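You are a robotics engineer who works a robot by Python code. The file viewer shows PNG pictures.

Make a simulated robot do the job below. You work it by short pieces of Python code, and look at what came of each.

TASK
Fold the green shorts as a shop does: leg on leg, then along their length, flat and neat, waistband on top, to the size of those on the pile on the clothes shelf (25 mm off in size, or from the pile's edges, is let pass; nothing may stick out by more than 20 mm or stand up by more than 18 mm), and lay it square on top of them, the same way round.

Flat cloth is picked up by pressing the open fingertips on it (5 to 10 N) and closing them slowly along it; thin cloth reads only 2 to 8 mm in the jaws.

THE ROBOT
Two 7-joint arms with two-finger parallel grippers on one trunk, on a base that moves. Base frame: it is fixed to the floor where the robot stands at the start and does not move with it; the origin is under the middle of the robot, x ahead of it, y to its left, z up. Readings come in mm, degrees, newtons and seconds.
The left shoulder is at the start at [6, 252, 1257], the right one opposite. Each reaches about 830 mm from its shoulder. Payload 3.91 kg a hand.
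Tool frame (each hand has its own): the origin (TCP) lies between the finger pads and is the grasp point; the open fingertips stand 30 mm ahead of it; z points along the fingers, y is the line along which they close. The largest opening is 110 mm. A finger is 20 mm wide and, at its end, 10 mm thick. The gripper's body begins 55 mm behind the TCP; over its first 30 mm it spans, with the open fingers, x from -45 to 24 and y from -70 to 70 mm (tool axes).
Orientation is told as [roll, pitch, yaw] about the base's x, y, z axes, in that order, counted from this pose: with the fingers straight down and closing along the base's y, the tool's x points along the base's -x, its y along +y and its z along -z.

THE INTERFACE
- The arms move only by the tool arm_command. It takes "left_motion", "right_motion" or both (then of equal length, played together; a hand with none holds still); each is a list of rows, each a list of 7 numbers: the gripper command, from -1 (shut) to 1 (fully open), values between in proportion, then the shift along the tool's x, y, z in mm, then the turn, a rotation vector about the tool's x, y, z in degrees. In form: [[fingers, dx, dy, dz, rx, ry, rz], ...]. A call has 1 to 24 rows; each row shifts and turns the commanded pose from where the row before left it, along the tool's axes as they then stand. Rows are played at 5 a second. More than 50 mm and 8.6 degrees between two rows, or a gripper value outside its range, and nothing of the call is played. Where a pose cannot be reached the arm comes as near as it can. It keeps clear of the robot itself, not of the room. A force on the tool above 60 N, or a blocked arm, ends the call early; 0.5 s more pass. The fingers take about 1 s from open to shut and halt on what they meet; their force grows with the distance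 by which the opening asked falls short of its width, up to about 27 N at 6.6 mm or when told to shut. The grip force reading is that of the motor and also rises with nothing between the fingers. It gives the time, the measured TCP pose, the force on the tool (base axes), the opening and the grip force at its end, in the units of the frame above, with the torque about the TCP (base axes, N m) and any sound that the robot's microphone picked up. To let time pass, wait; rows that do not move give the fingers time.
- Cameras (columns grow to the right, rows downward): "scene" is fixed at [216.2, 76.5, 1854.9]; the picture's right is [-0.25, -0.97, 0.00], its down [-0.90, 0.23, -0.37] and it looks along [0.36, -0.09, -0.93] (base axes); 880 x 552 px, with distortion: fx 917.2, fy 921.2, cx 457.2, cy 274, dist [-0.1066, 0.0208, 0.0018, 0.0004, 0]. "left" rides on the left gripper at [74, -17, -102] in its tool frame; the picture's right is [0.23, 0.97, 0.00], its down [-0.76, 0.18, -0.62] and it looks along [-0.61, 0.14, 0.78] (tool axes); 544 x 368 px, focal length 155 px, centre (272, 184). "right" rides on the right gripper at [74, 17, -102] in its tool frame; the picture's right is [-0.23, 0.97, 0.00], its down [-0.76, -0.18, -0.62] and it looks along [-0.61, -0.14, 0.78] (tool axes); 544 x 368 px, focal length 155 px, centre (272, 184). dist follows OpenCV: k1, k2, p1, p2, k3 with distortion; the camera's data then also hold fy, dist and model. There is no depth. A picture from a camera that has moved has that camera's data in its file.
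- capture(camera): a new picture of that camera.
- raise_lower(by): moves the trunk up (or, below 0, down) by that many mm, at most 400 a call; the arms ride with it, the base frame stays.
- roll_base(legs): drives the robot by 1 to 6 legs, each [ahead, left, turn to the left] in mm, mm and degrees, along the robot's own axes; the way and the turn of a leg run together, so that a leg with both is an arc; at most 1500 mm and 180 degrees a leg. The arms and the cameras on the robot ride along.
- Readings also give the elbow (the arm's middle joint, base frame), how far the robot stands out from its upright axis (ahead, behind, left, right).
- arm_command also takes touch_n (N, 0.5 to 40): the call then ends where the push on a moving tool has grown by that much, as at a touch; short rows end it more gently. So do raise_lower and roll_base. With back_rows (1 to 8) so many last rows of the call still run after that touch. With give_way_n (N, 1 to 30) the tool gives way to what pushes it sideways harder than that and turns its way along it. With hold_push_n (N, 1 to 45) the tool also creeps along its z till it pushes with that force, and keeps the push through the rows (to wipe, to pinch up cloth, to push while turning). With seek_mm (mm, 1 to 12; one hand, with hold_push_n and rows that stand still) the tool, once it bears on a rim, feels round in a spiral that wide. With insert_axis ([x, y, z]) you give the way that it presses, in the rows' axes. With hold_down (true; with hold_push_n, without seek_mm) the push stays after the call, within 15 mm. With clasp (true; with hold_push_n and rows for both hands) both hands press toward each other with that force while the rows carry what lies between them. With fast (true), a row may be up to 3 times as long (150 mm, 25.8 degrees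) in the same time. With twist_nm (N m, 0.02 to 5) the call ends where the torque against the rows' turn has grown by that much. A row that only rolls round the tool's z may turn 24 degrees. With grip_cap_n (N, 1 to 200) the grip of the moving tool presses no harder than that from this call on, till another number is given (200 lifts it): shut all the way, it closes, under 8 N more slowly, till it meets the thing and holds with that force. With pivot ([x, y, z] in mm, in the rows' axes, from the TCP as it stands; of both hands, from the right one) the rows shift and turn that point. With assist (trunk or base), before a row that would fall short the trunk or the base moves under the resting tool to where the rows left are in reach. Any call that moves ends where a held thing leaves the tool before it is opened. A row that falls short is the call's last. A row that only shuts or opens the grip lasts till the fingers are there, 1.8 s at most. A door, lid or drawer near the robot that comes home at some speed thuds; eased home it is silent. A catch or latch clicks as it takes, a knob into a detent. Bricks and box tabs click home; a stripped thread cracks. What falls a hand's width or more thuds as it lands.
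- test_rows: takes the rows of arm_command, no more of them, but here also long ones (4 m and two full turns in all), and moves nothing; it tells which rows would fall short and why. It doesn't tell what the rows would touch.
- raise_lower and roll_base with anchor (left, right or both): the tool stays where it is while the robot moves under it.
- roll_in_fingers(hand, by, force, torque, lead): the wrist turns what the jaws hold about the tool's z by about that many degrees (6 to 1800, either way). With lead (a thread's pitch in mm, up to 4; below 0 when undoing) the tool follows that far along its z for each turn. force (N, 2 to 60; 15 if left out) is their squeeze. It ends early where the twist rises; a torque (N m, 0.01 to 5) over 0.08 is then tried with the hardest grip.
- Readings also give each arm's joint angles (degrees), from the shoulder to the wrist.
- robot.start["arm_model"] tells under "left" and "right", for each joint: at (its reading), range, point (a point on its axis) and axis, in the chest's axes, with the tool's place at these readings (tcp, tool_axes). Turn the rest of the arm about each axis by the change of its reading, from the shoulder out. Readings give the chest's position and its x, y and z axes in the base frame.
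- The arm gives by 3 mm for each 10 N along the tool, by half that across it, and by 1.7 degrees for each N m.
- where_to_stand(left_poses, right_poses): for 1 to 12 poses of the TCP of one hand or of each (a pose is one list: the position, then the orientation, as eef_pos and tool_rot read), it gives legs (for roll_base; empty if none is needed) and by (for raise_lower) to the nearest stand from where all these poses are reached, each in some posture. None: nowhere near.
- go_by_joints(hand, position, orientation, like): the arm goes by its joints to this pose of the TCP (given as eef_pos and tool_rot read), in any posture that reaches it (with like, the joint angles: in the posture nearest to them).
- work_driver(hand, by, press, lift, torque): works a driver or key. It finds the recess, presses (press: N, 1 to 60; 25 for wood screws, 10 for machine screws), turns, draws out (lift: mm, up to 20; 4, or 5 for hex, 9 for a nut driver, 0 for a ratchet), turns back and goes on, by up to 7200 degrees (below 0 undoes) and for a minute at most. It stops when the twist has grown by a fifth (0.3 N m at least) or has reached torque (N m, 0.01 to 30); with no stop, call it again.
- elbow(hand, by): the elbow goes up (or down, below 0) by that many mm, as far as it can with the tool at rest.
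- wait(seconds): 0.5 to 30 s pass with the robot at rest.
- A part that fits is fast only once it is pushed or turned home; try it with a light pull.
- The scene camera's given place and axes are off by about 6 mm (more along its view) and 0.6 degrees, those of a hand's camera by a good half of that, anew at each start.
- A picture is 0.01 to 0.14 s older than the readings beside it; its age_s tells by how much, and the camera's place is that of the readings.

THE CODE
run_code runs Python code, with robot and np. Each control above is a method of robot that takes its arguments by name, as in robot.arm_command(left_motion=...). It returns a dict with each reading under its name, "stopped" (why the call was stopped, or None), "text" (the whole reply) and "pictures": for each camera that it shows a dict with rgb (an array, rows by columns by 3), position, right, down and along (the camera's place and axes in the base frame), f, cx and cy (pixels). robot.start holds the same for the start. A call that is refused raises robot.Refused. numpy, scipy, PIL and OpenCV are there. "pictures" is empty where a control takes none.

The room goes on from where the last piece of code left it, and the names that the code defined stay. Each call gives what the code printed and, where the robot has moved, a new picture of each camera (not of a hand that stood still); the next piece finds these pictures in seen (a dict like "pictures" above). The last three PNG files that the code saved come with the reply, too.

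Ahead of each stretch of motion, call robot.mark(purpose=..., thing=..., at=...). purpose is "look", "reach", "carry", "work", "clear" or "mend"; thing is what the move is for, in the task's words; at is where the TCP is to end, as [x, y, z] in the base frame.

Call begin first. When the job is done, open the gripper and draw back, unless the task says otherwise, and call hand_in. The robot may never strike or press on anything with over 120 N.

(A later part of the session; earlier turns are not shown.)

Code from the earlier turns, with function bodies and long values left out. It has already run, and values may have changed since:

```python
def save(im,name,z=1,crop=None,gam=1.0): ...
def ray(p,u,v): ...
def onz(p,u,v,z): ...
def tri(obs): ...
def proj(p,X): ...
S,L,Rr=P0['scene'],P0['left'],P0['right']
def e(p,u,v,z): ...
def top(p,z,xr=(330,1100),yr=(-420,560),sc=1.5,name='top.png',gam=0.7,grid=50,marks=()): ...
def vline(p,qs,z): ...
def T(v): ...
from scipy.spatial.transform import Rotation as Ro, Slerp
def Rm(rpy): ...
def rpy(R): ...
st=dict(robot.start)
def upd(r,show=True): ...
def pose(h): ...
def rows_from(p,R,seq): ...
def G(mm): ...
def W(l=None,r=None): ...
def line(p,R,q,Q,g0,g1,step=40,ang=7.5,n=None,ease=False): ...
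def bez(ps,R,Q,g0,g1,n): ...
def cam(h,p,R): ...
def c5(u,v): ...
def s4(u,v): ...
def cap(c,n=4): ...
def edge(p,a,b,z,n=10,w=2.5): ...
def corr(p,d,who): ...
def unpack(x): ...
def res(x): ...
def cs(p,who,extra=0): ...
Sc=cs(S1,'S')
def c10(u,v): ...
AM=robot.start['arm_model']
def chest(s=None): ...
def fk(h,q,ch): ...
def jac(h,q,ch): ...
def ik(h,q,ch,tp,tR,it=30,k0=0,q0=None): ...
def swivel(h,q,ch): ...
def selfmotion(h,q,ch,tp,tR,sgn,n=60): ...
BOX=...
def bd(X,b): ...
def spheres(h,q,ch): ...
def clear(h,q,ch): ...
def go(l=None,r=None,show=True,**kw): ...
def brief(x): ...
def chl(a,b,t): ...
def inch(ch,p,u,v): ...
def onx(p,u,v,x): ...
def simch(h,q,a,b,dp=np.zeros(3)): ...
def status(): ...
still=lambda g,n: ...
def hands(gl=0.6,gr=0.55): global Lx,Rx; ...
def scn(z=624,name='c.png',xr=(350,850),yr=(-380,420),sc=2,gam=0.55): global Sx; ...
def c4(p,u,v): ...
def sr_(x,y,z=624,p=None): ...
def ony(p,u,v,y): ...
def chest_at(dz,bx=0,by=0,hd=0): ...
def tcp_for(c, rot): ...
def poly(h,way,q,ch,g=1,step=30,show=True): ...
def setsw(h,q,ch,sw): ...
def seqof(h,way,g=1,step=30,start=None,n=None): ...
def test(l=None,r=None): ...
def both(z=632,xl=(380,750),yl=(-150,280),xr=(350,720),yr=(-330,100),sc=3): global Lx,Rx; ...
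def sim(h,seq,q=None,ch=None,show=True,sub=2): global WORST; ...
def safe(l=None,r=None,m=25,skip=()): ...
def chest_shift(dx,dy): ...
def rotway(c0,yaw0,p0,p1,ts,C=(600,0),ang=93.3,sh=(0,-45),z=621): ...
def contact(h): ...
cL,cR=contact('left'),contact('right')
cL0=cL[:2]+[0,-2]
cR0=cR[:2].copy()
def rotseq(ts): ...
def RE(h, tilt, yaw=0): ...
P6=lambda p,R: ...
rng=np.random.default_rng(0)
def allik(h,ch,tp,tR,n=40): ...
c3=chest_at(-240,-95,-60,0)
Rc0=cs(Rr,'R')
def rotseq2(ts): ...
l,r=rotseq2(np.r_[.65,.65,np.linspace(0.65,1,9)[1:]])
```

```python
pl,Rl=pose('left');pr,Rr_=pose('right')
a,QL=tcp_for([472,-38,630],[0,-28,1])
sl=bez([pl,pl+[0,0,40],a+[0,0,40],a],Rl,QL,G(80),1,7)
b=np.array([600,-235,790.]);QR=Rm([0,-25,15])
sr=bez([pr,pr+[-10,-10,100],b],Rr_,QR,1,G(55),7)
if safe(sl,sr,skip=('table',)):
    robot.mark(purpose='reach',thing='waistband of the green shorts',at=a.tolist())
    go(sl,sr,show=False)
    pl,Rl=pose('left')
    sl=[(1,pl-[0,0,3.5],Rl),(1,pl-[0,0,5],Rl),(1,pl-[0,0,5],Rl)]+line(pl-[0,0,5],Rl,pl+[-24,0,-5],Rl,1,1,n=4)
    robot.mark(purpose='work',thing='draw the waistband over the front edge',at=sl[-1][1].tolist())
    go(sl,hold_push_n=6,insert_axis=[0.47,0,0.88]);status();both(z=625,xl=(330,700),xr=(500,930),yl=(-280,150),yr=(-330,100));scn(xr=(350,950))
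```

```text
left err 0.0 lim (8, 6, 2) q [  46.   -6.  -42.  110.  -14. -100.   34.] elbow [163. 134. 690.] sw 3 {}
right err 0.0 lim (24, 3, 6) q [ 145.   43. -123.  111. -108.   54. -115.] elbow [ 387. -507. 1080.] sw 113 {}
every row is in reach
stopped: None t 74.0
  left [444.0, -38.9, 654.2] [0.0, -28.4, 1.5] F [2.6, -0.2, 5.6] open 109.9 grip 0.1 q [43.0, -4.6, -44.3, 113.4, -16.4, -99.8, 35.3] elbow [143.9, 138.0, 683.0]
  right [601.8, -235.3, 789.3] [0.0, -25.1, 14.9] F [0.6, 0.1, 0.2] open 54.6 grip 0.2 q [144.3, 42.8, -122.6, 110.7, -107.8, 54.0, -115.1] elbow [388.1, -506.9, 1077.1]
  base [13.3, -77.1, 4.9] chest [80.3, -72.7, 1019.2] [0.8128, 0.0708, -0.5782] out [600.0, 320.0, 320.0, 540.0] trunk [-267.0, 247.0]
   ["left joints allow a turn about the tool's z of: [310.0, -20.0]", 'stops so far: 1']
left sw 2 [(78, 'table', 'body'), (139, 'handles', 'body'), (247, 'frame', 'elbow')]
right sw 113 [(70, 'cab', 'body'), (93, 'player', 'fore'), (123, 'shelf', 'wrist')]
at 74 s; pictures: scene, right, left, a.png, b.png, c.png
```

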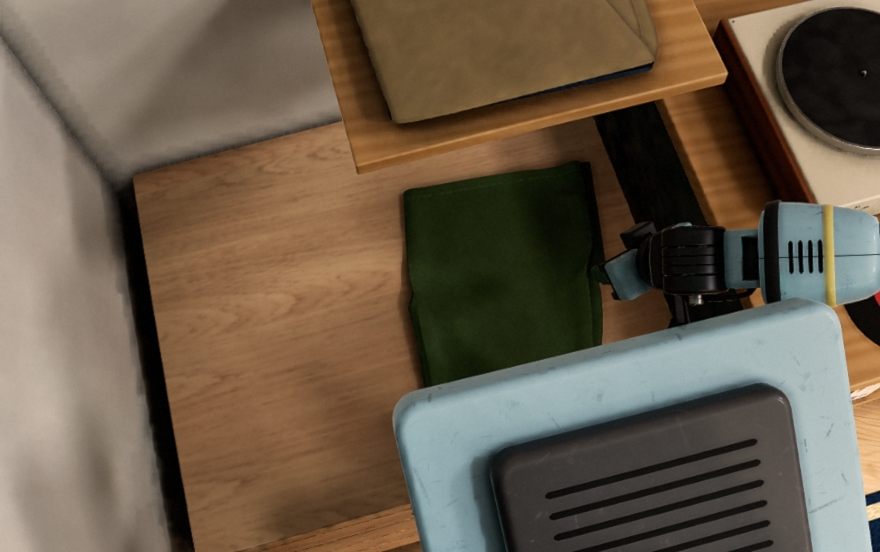

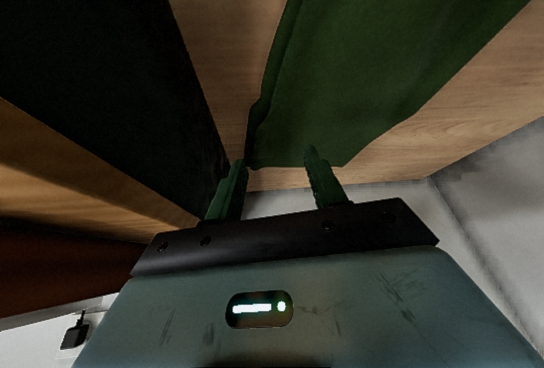

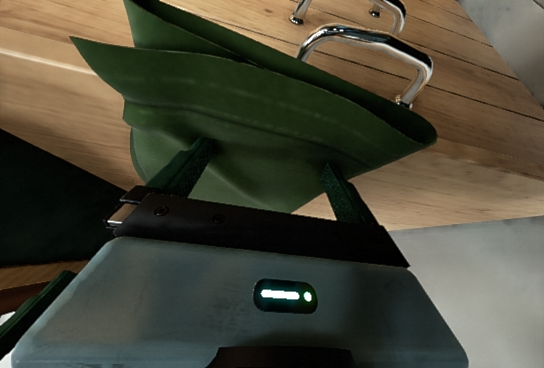

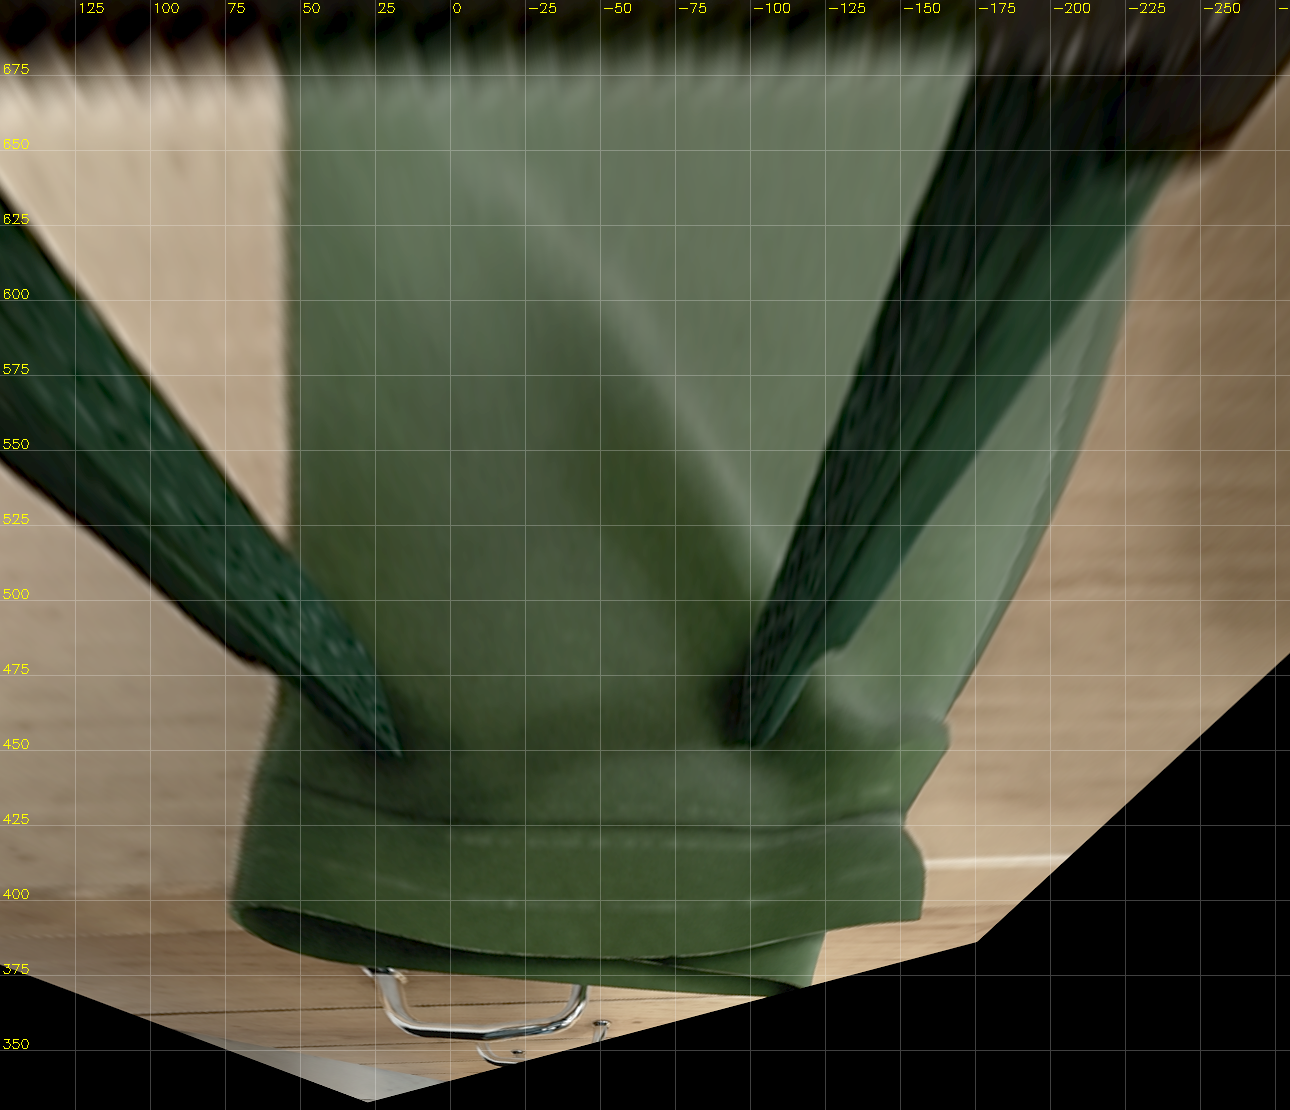

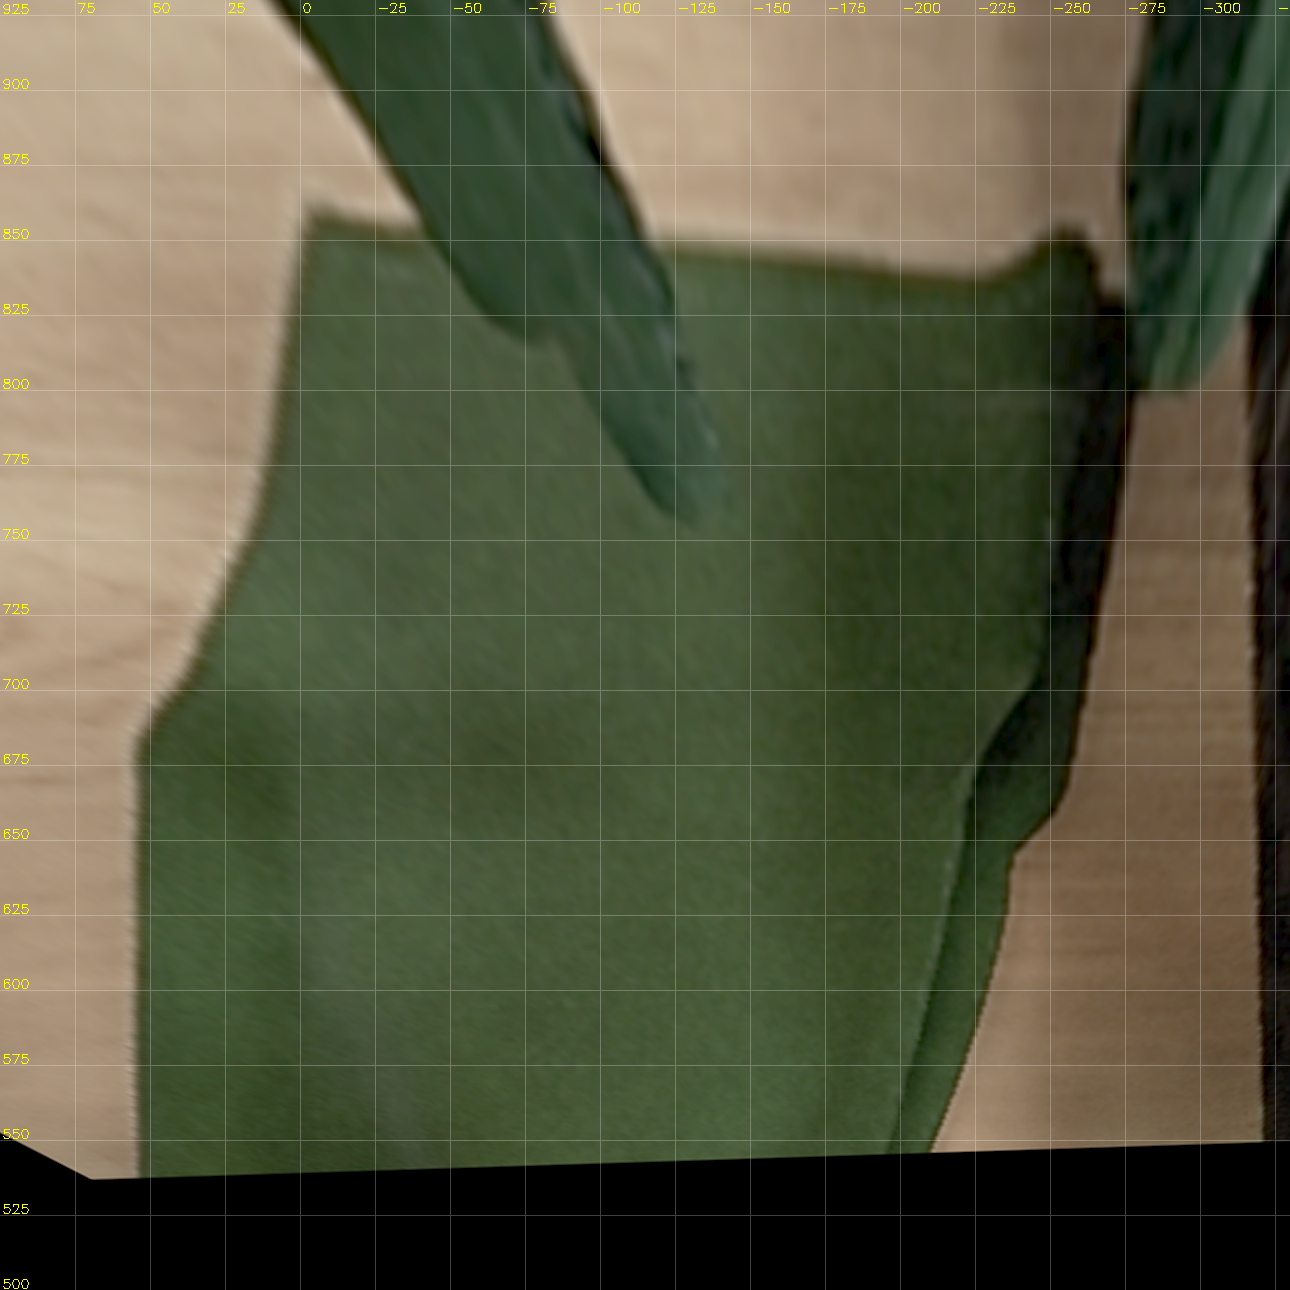

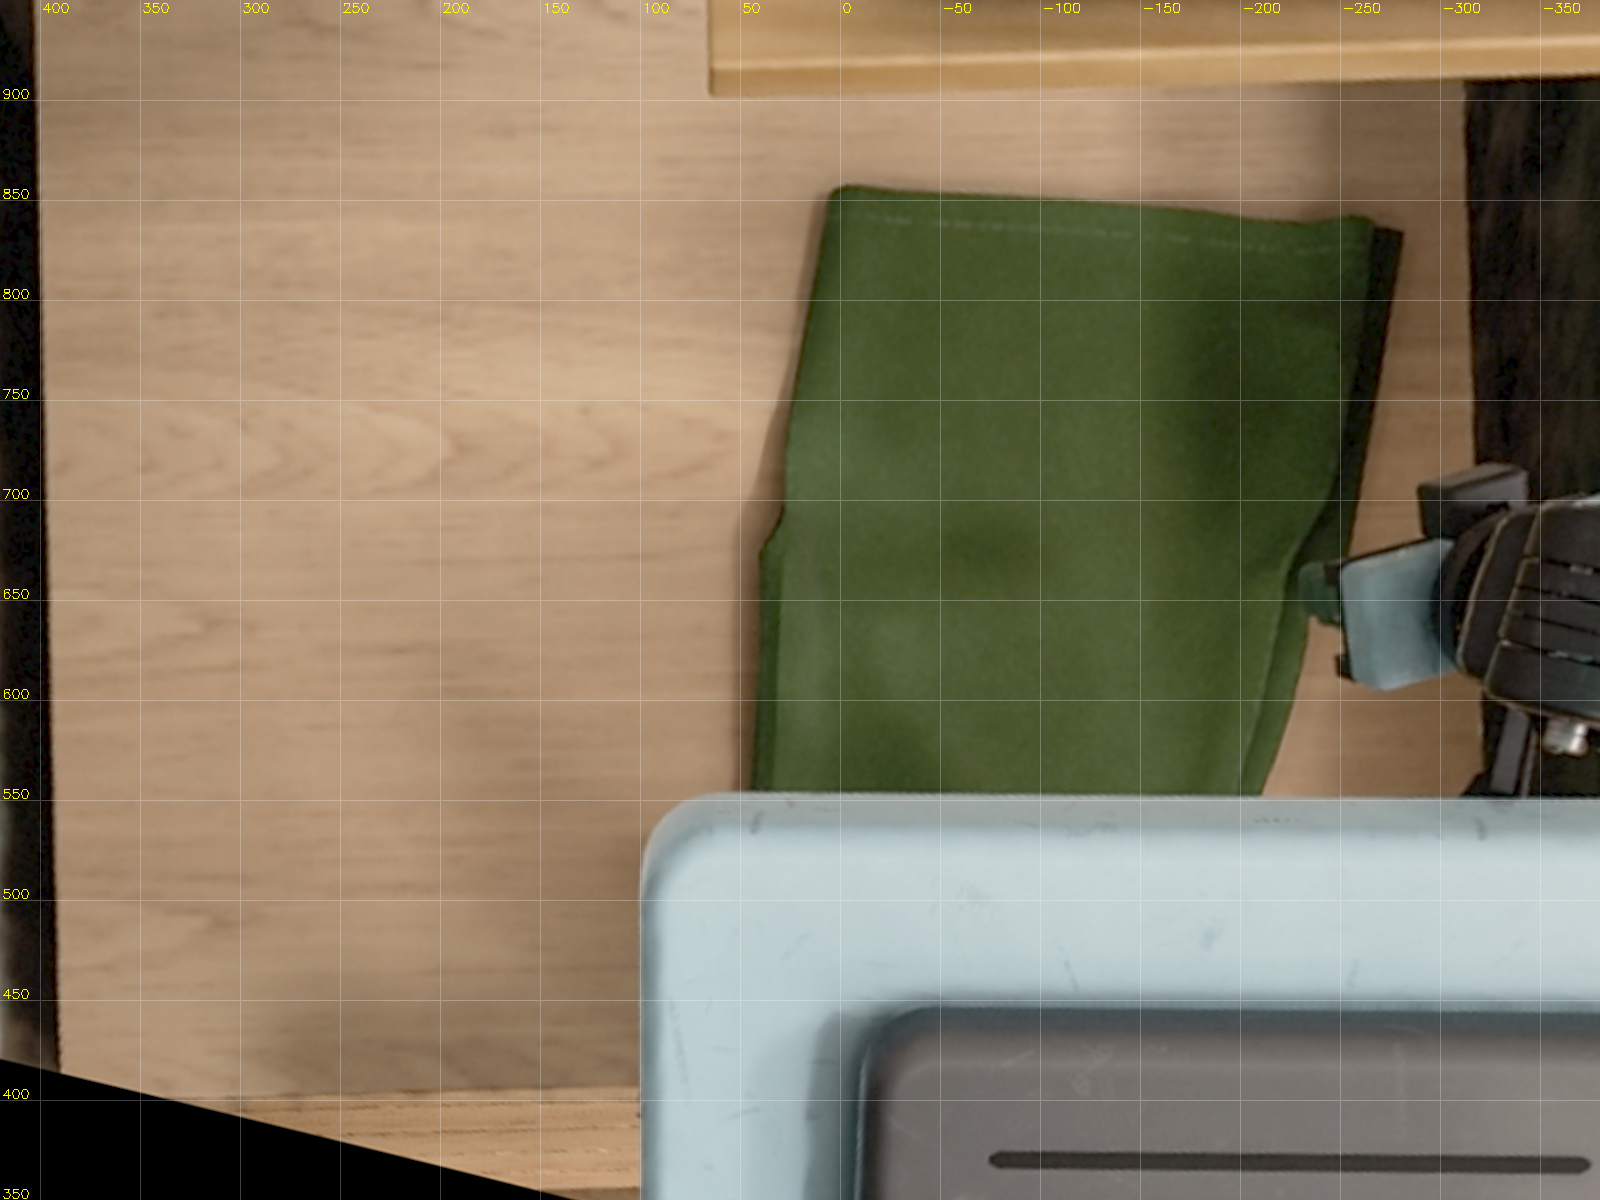

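```python
pl,Rl=pose('left')
sl=bez([pl,pl+[0,5,50],[450,20,720]],Rl,Ro.from_euler('y',-35,degrees=True).as_matrix()@Rm([0,0,-22]),1,G(80),4)
robot.mark(purpose='reach',thing='waistband of the green shorts',at=[345,28,722])
if safe(sl):
    go(sl,show=False)
    x=upd(robot.roll_base(legs=[[-105,17,-3]]),False);brief(x);status();scn(xr=(300,900),yr=(-380,250))
ch=chest()
for tgt in ([330,-190,740],):
  for x in allik('right',ch,tgt,RE('right',55,-15),16):
    if x[1][5]<0:
        q0=np.array(st['right_joint angles']);P=[fk('right',q0+(x[1]-q0)*t,ch)[0] for t in np.linspace(0,1,6)]
        print(x,min(clear('right',q0+(x[1]-q0)*t,ch)[0] for t in np.linspace(0,1,15)),np.round(P[1:-1]).tolist())
```

```text
left err 0.0 lim (8, 6, 2) q [  50.    7.  -44.  128.   -8. -106.   15.] elbow [178. 206. 691.] sw 16 {}
every row is in reach
stopped: None t 77.1
  left [347.8, 8.9, 717.7] [14.3, -31.5, -29.1] F [-0.2, -0.2, 0.4] open 79.8 grip 0.1 q [49.6, 6.2, -43.4, 127.2, -7.4, -106.4, 14.4] elbow [84.0, 206.0, 690.1]
  right [486.3, -254.0, 789.8] [-0.1, -25.1, 12.0] F [0.5, 0.1, 0.3] open 54.6 grip 0.0 q [144.3, 42.8, -122.6, 110.7, -107.8, 54.0, -115.1] elbow [259.0, -515.0, 1077.1]
  base [-96.2, -70.5, 2.1] chest [-26.3, -64.8, 1019.3] [0.8157, 0.0288, -0.5777] out [600.0, 320.0, 350.0, 540.0] trunk [-267.0, 247.0]
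   ['stops so far: 1']
left sw 15 [(170, 'table', 'body'), (208, 'handles', 'body'), (227, 'frame', 'elbow')]
right sw 113 [(60, 'cab', 'body'), (139, 'player', 'body'), (216, 'table', 'body')]
at 77 s; pictures: scene, right, left, c.png
```

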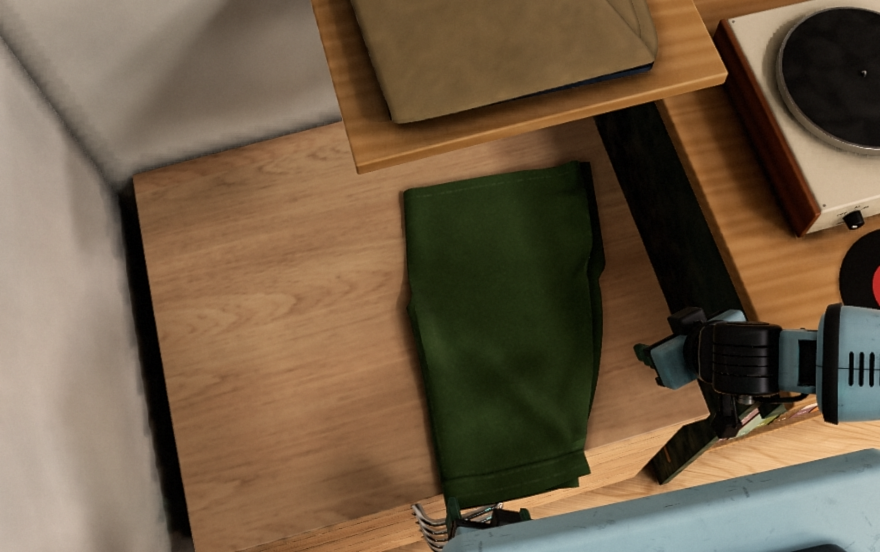

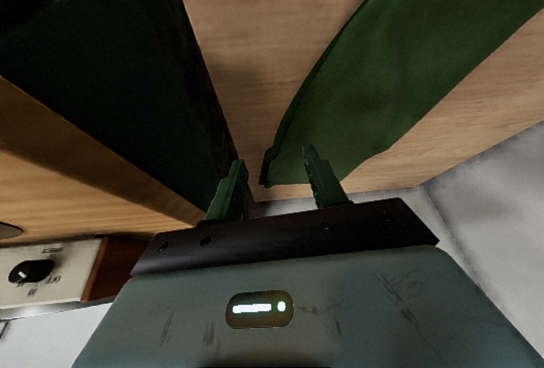

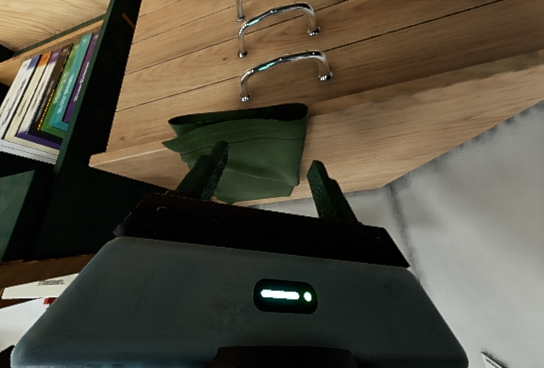

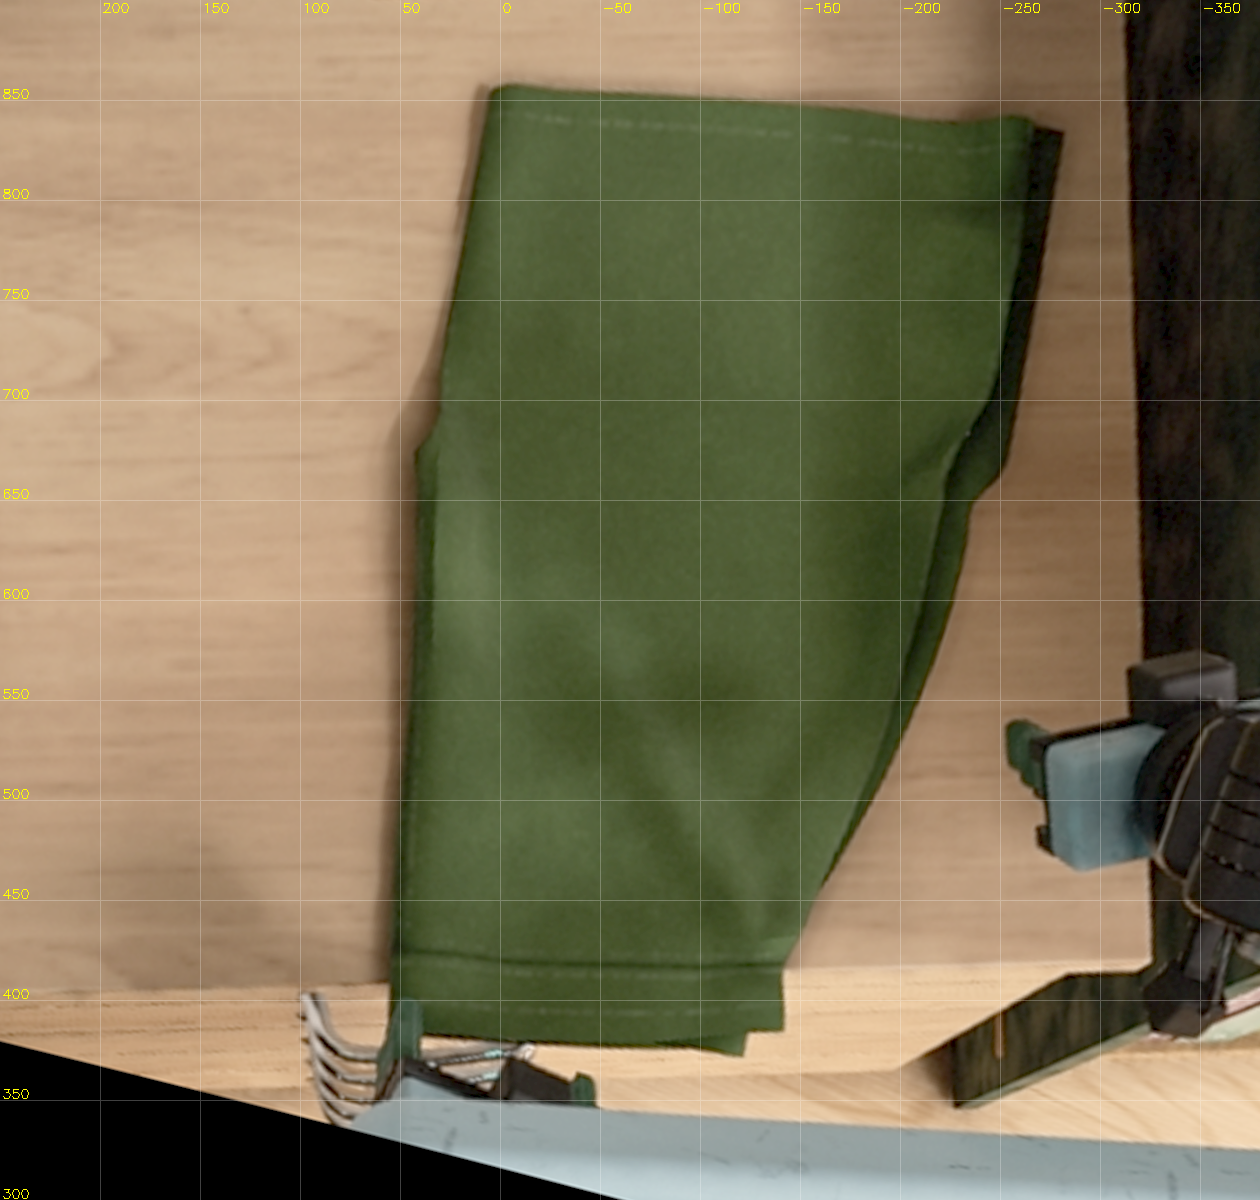

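```python
Lx=cap('left',3);save(Lx['rgb'],'a.png',7,crop=(140,80,340,210),gam=0.55)
q0=np.array(st['right_joint angles'])
for tgt,tl in (([335,-150,660],68),([345,-170,700],62)):
  q,er=ik('right',[54,29,-73,110,-42,-58,-4],ch,np.array(tgt,float),RE('right',tl,-15),it=80)
  for sw in(25,45,65):
    x=setsw('right',q,ch,sw);P=[fk('right',q0+(x-q0)*t,ch)[0] for t in np.linspace(0,1,6)]
    print(tgt,round(er,1),sw,x.round(0),fk('right',x,ch)[2][3].round(0),min(clear('right',q0+(x-q0)*t,ch)[0] for t in np.linspace(0,1,15)),np.round(P[1:-1]).tolist())
```

```text
[335, -150, 660] 0.0 25 [ 30.  29. -49. 126. -38. -52. -27.] [  -3. -457.  705.] (38, 'cab', 'fore') [[380.0, -97.0, 738.0], [311.0, -4.0, 773.0], [319.0, 9.0, 811.0], [356.0, -50.0, 773.0]]
[335, -150, 660] 0.0 45 [ 48.  38. -69. 126. -39. -63. -10.] [  77. -495.  736.] (33, 'cab', 'fore') [[393.0, -118.0, 739.0], [334.0, -34.0, 761.0], [336.0, -20.0, 785.0], [359.0, -67.0, 752.0]]
[335, -150, 660] 0.0 65 [ 71.  40. -95. 126. -37. -75.   6.] [ 162. -503.  784.] (35, 'cab', 'fore') [[403.0, -133.0, 741.0], [350.0, -57.0, 754.0], [349.0, -41.0, 769.0], [362.0, -78.0, 737.0]]
[345, -170, 700] 0.0 25 [ 29.  26. -38. 134. -19. -59. -44.] [  -9. -445.  700.] (46, 'cab', 'fore') [[364.0, -77.0, 758.0], [297.0, 14.0, 827.0], [325.0, 6.0, 879.0], [375.0, -70.0, 829.0]]
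[345, -170, 700] 0.0 45 [ 45.  38. -56. 134. -22. -66. -24.] [  66. -501.  738.] (46, 'cab', 'fore') [[380.0, -102.0, 756.0], [323.0, -21.0, 806.0], [341.0, -22.0, 843.0], [374.0, -84.0, 803.0]]
[345, -170, 700] 0.0 65 [ 70.  45. -84. 134. -22. -74.  -2.] [ 155. -526.  800.] (50, 'cab', 'fore') [[393.0, -126.0, 756.0], [344.0, -53.0, 790.0], [353.0, -47.0, 816.0], [373.0, -95.0, 783.0]]
at 77 s; pictures: a.png
```

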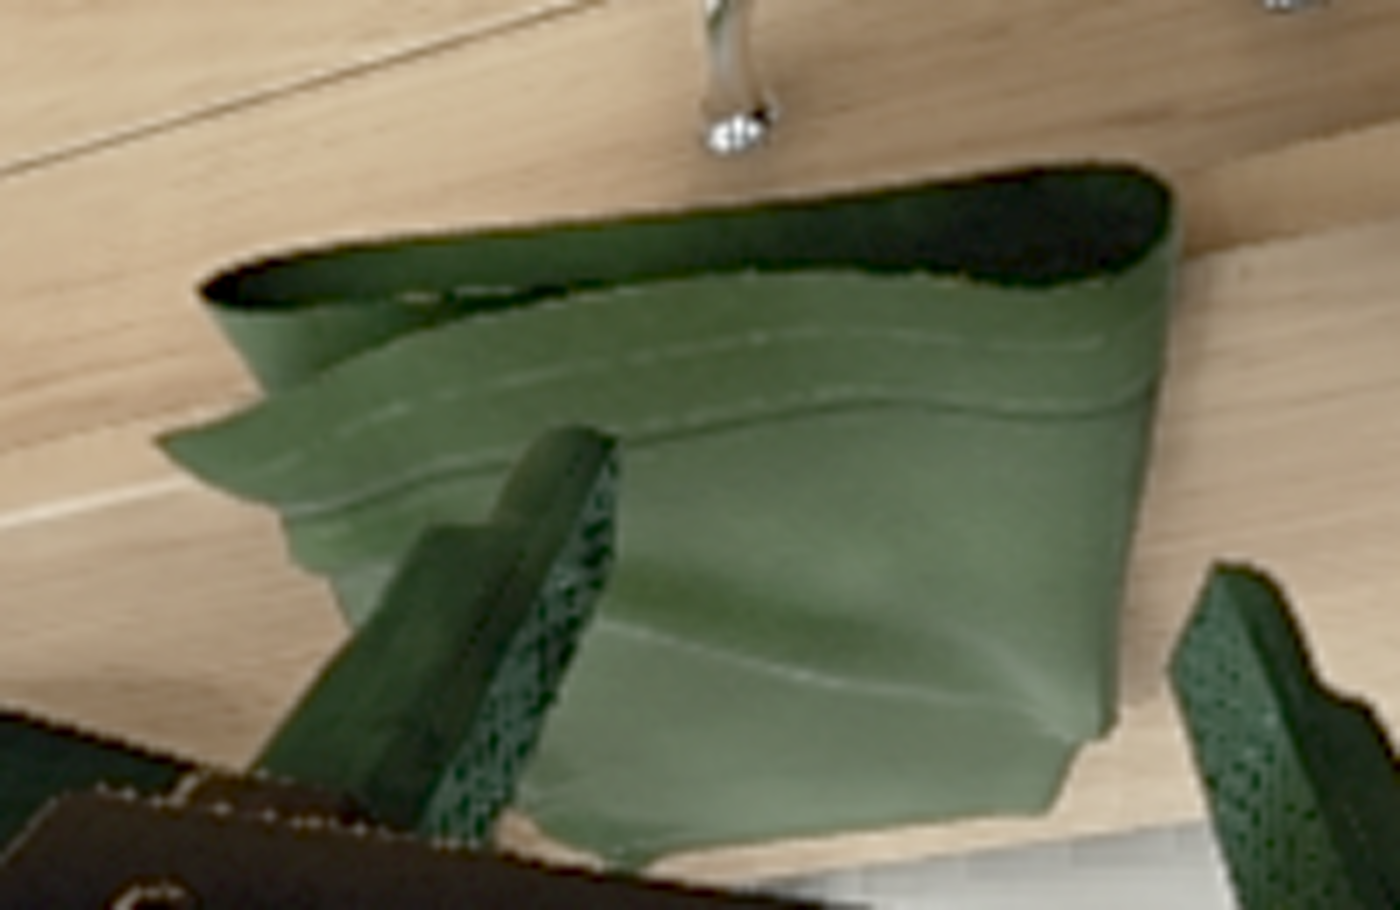

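```python
def fold2sim(h,q,y):
    c0=chest();c1=chest_at(-100,-96,-70,2);c2=chest_at(-100,40,-70,2);c3=chest_at(-240,40,-70,2)
    def mv(q,c,tp,tl,lab):
        print('  ',lab,end=' ');return sim(h,line(*fk(h,q,c)[:2],tp,RE(h,tl,-15),0,0,step=25),q,c,sub=1)[-1]
    q=mv(q,c0,[373,y,628],74,'grip');q=simch(h,q,c0,c1,np.array([0,0,140.]))
    q=mv(q,c1,[345,y,930],25,'top');q=mv(q,c2,[540,y,850],0,'over')
    q=simch(h,q,c2,c3,np.array([0,0,0.]));q=mv(q,c3,[630,y,690],-18,'end');return q
pl,Rl=pose('left')
sl=bez([pl,[325,35,690],[335,43,640]],Rl,RE('left',74,-15),G(80),G(60),10)
ql=sim('left',sl)[-1];print(test(sl));fold2sim('left',ql,33)
for sw in(30,50,70):
    q,er=ik('right',[54,29,-73,110,-42,-58,-4],ch,np.array([335,-112,640.]),RE('right',74,-15),it=80);q=setsw('right',q,ch,sw);print('sw',sw,q.round(0));fold2sim('right',q,-100)
```

```text
left err 0.0 lim (12, 6, 0) q [ 51.  39. -75. 119. -50. -57.   0.] elbow [ 58. 379. 745.] sw 52 {}
every row is in reach
True
   grip left err 0.0 lim (28, 4, 0) q [ 55.  36. -74. 112. -47. -54.   1.] elbow [ 79. 361. 739.] sw 53 {}
left after trunk [ 50.  35. -77. 107. -44. -52.   4.] er 0.0 sw 60 [ 72. 354. 895.] [(145, 'table', 'body'), (160, 'frame', 'elbow')]
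   top left err 0.0 lim (16, 4, 4) q [ 79.  35. -63. 126.  50. -89. -18.] elbow [ 181.  362. 1000.] sw 63 {'frame': (55, 'elbow', 6)}
   over left err 0.0 lim (25, 4, 0) q [ 80.  26. -63.  92.  69. -88. -35.] elbow [342. 315. 991.] sw 61 {'frame': (-6, 'elbow', 0), 'lwall': (6, 'elbow', 0)}
left after trunk [ 100.   26.  -53.  106.   79. -105.  -22.] er 0.0 sw 57 [401. 319. 892.] [(39, 'frame', 'elbow'), (40, 'lwall', 'elbow')]
   end left err 0.0 lim (11, 6, 0) q [ 98.  11. -60.  55.  77. -98. -52.] elbow [418. 233. 870.] sw 57 {'frame': (43, 'elbow', 0), 'lwall': (44, 'elbow', 0), 'shelf': (48, 'wrist', 2)}
sw 30 [ 39.  27. -63. 117. -53. -55. -11.]
   grip right err 0.0 lim (31, 4, 0) q [ 43.  24. -62. 110. -51. -52. -10.] elbow [  60. -425.  698.] sw 30 {}
right after trunk [ 39.  23. -64. 104. -47. -51.  -8.] er 0.0 sw 37 [  57. -423.  849.] [(148, 'table', 'body'), (172, 'cab', 'cam')]
   top right err 0.0 lim (6, 6, 6) q [  61.   14.  -44.  124.   29. -109.  -31.] elbow [ 176. -370.  901.] sw 34 {}
   over right err 0.0 lim (7, 6, 0) q [  64.    8.  -38.   92.   44. -106.  -40.] elbow [ 331. -342.  914.] sw 30 {'cab': (56, 'elbow', 0)}
right after trunk [  93.   14.  -44.  105.   67. -115.  -18.] er 0.0 sw 43 [ 425. -370.  851.] [(-14, 'cab', 'elbow'), (82, 'player', 'elbow')]
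   end right err 0.0 lim (2, 6, 0) q [  93.    5.  -49.   55.   66. -101.  -47.] elbow [ 428. -317.  848.] sw 44 {'cab': (-27, 'elbow', 3), 'shelf': (52, 'wrist', 2)}
sw 50 [ 60.  32. -87. 117. -49. -71.   3.]
   grip right err 0.0 lim (31, 4, 0) q [ 63.  29. -85. 110. -46. -67.   5.] elbow [ 148. -448.  740.] sw 54 {}
right after trunk [ 58.  28. -88. 104. -42. -65.   8.] er 0.0 sw 61 [ 139. -442.  897.] [(148, 'table', 'body'), (157, 'cab', 'fore')]
   top right err 0.0 lim (19, 4, 4) q [ 79.  26. -63. 124.  44. -96. -12.] elbow [ 226. -433.  983.] sw 58 {}
   over right err 0.0 lim (21, 6, 0) q [ 78.  20. -60.  92.  63. -91. -29.] elbow [ 369. -400.  976.] sw 56 {}
right after trunk [  98.   18.  -50.  105.   73. -109.  -16.] er 0.0 sw 51 [ 433. -392.  875.] [(10, 'cab', 'elbow'), (63, 'player', 'fore')]
   end right err 0.0 lim (8, 6, 0) q [ 96.   7. -56.  55.  72. -98. -46.] elbow [ 434. -326.  859.] sw 51 {'cab': (-11, 'elbow', 4), 'shelf': (52, 'wrist', 2), 'player': (65, 'fore', 0)}
sw 70 [  79.   30. -109.  117.  -42.  -84.   16.]
   grip right err 0.0 lim (31, 4, 0) q [  81.   28. -107.  110.  -39.  -79.   18.] elbow [ 219. -437.  788.] sw 75 {}
right after trunk [  75.   25. -109.  104.  -35.  -75.   22.] er 0.0 sw 81 [ 202. -429.  948.] [(133, 'cab', 'fore'), (148, 'table', 'body')]
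   top right err 0.0 lim (19, 4, 4) q [ 98.  31. -84. 124.  52. -81.   1.] elbow [ 256. -457. 1073.] sw 80 {}
   over right err 0.0 lim (27, 4, 0) q [ 94.  25. -83.  92.  78. -75. -23.] elbow [ 398. -423. 1048.] sw 78 {}
right after trunk [114.  27. -72. 105.  87. -90. -12.] er 0.0 sw 74 [ 445. -433.  958.] [(50, 'player', 'fore'), (90, 'shelf', 'wrist')]
   end right err 0.0 lim (26, 6, 0) q [105.  11. -76.  55.  91. -88. -44.] elbow [ 449. -344.  898.] sw 73 {'cab': (35, 'elbow', 7), 'player': (39, 'fore', 2), 'shelf': (52, 'wrist', 2)}
at 77 s; pictures: scene
```

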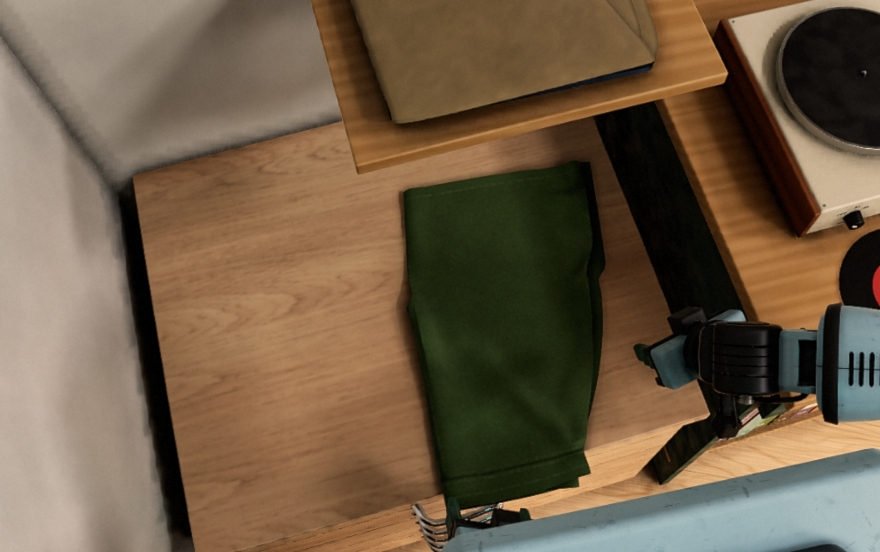

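```python
tgt=np.array([318,-128,640.]);QR=RE('right',74,-15)
q,er=ik('right',[79,30,-109,117,-42,-84,16],ch,tgt,QR,it=80);q=setsw('right',q,ch,72);print(q.round(0))
for t in(.5,.6,.7,.8,.9,.95,1):
    p_,R_=fk('right',q0+(q-q0)*t,ch)[:2];print(t,[(p_+R_@[0,s*35,30]).round(0).tolist() for s in(1,-1)],clear('right',q0+(q-q0)*t,ch)[0])
robot.mark(purpose='reach',thing='waistband of the green shorts',at=[335,43,640])
if safe(sl):
    go(sl,show=False)
    robot.mark(purpose='reach',thing='waistband of the green shorts',at=tgt.tolist())
    try:
        x=upd(robot.go_by_joints(hand='right',position=tgt.tolist(),orientation=rpy(QR).tolist(),like=q.tolist()),False);brief(x)
    except robot.Refused as e_: print('refused',e_)
    status();hands()
```

```text
[  81.   32. -113.  120.  -43.  -87.   18.]
0.5 [[388.0, -16.0, 737.0], [320.0, -4.0, 724.0]] (28, 'cab', 'fore')
0.6 [[389.0, -19.0, 727.0], [326.0, 7.0, 742.0]] (36, 'cab', 'fore')
0.7 [[390.0, -33.0, 706.0], [343.0, -1.0, 747.0]] (50, 'cab', 'fore')
0.8 [[383.0, -56.0, 674.0], [361.0, -28.0, 734.0]] (70, 'cab', 'fore')
0.9 [[366.0, -86.0, 637.0], [368.0, -69.0, 705.0]] (86, 'cab', 'elbow')
0.95 [[353.0, -102.0, 617.0], [364.0, -94.0, 686.0]] (94, 'cab', 'elbow')
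1 [[336.0, -120.0, 598.0], [356.0, -120.0, 666.0]] (104, 'cab', 'elbow')
left err 0.0 lim (12, 6, 0) q [ 51.  39. -75. 119. -50. -57.   0.] elbow [ 58. 379. 745.] sw 52 {}
every row is in reach
stopped: None t 83.7
  left [334.4, 42.9, 639.7] [74.4, -4.1, -104.3] F [0.5, 0.0, 0.6] open 59.8 grip 0.1 q [50.6, 39.2, -74.4, 119.5, -49.7, -57.1, -0.3] elbow [54.9, 377.9, 742.9]
  right [317.9, -128.2, 639.5] [-74.6, -4.1, 104.4] F [0.6, -0.2, -0.1] open 54.6 grip 0.0 q [82.0, 31.5, -114.5, 119.6, -42.7, -87.7, 19.0] elbow [211.8, -459.1, 793.0]
  base [-96.6, -70.4, 2.1] chest [-26.1, -64.8, 1019.0] [0.8152, 0.0288, -0.5785] out [480.0, 320.0, 510.0, 480.0] trunk [-267.0, 247.0]
   ['stops so far: 1']
left sw 51 [(110, 'handles', 'body'), (124, 'table', 'body'), (171, 'frame', 'elbow')]
right sw 75 [(100, 'cab', 'elbow'), (146, 'table', 'body'), (159, 'handles', 'body')]
at 84 s; pictures: scene, right, left, a.png, b.png
```

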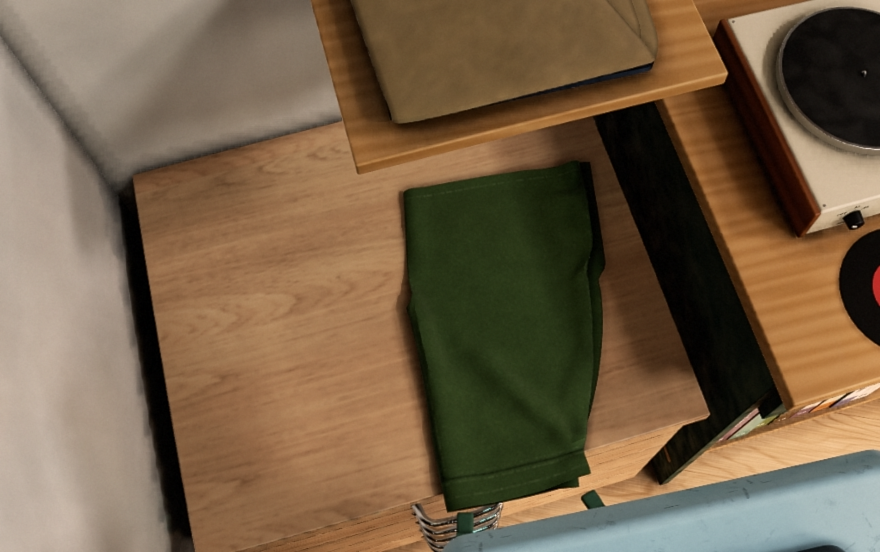

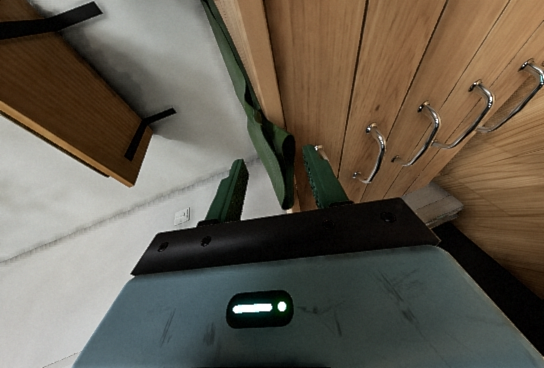

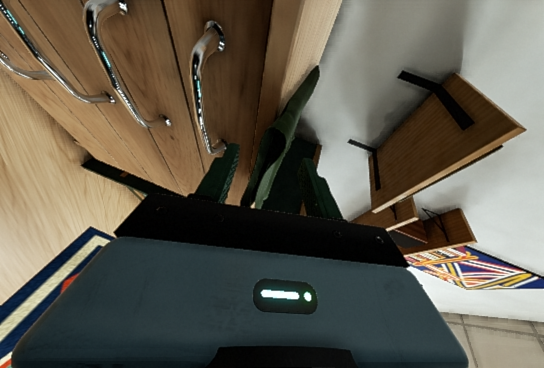

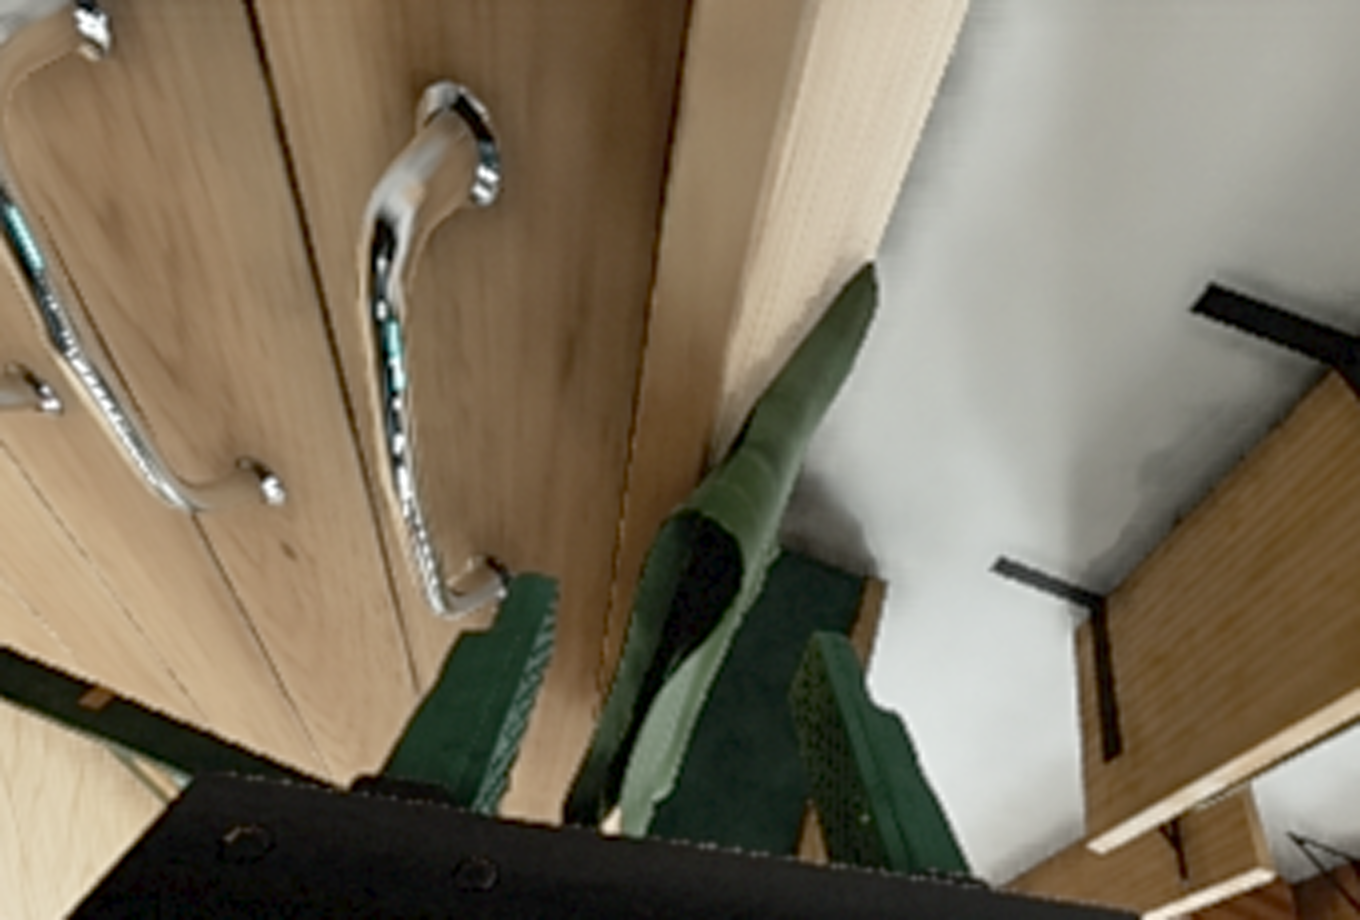

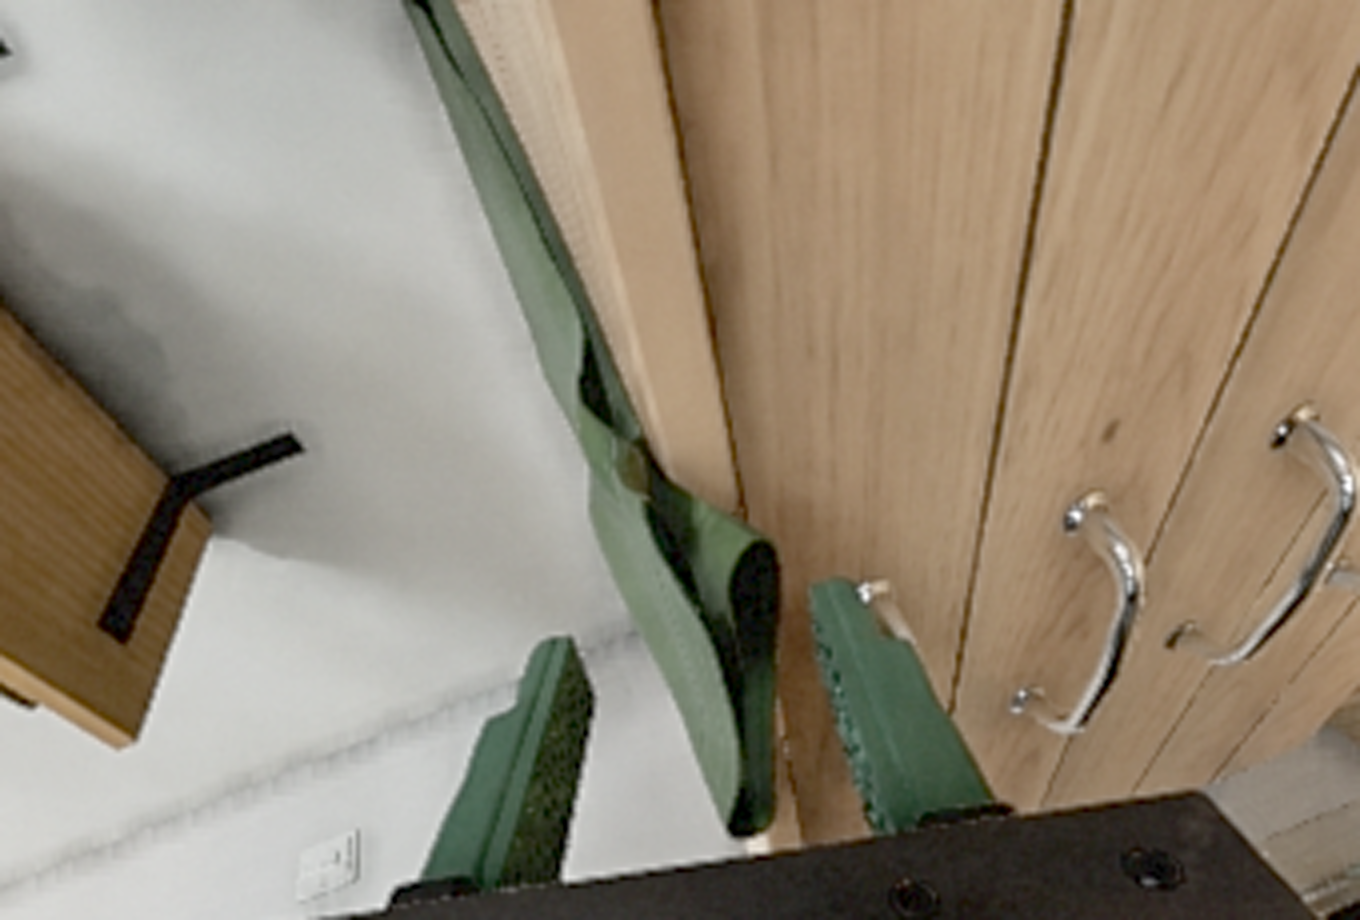

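```python
status()
```

```text
left sw 51 [(110, 'handles', 'body'), (124, 'table', 'body'), (171, 'frame', 'elbow')]
right sw 75 [(100, 'cab', 'elbow'), (146, 'table', 'body'), (159, 'handles', 'body')]
at 84 s; pictures: none, as the robot has not moved
```

```python
hands(); scn(624,'c.png',xr=(330,900),yr=(-380,200))
print(BOX)
```

```text
{'table': ([408, -338, 0], [1006, 379, 617]), 'handles': ([375, -45, 0], [410, 100, 556]), 'shelf': ([678, -349, 1030], [1017, 53, 1056]), 'pile': ([690, -290, 1053], [970, 12, 1083]), 'wall': ([1015, -2000, 0], [1100, 500, 2500]), 'lwall': ([355, 420, 0], [1100, 540, 2500]), 'frame': ([305, 412, 0], [370, 540, 2500]), 'cab': ([372, -1500, 0], [1017, -379, 793]), 'player': ([545, -900, 793], [900, -465, 900]), 'rshelf': ([780, -1400, 1220], [1017, -450, 1700]), 'br1': ([880, -310, 895], [1017, -285, 1020]), 'br2': ([880, -10, 895], [1017, 15, 1020])}
at 84 s; pictures: a.png, b.png, c.png
```

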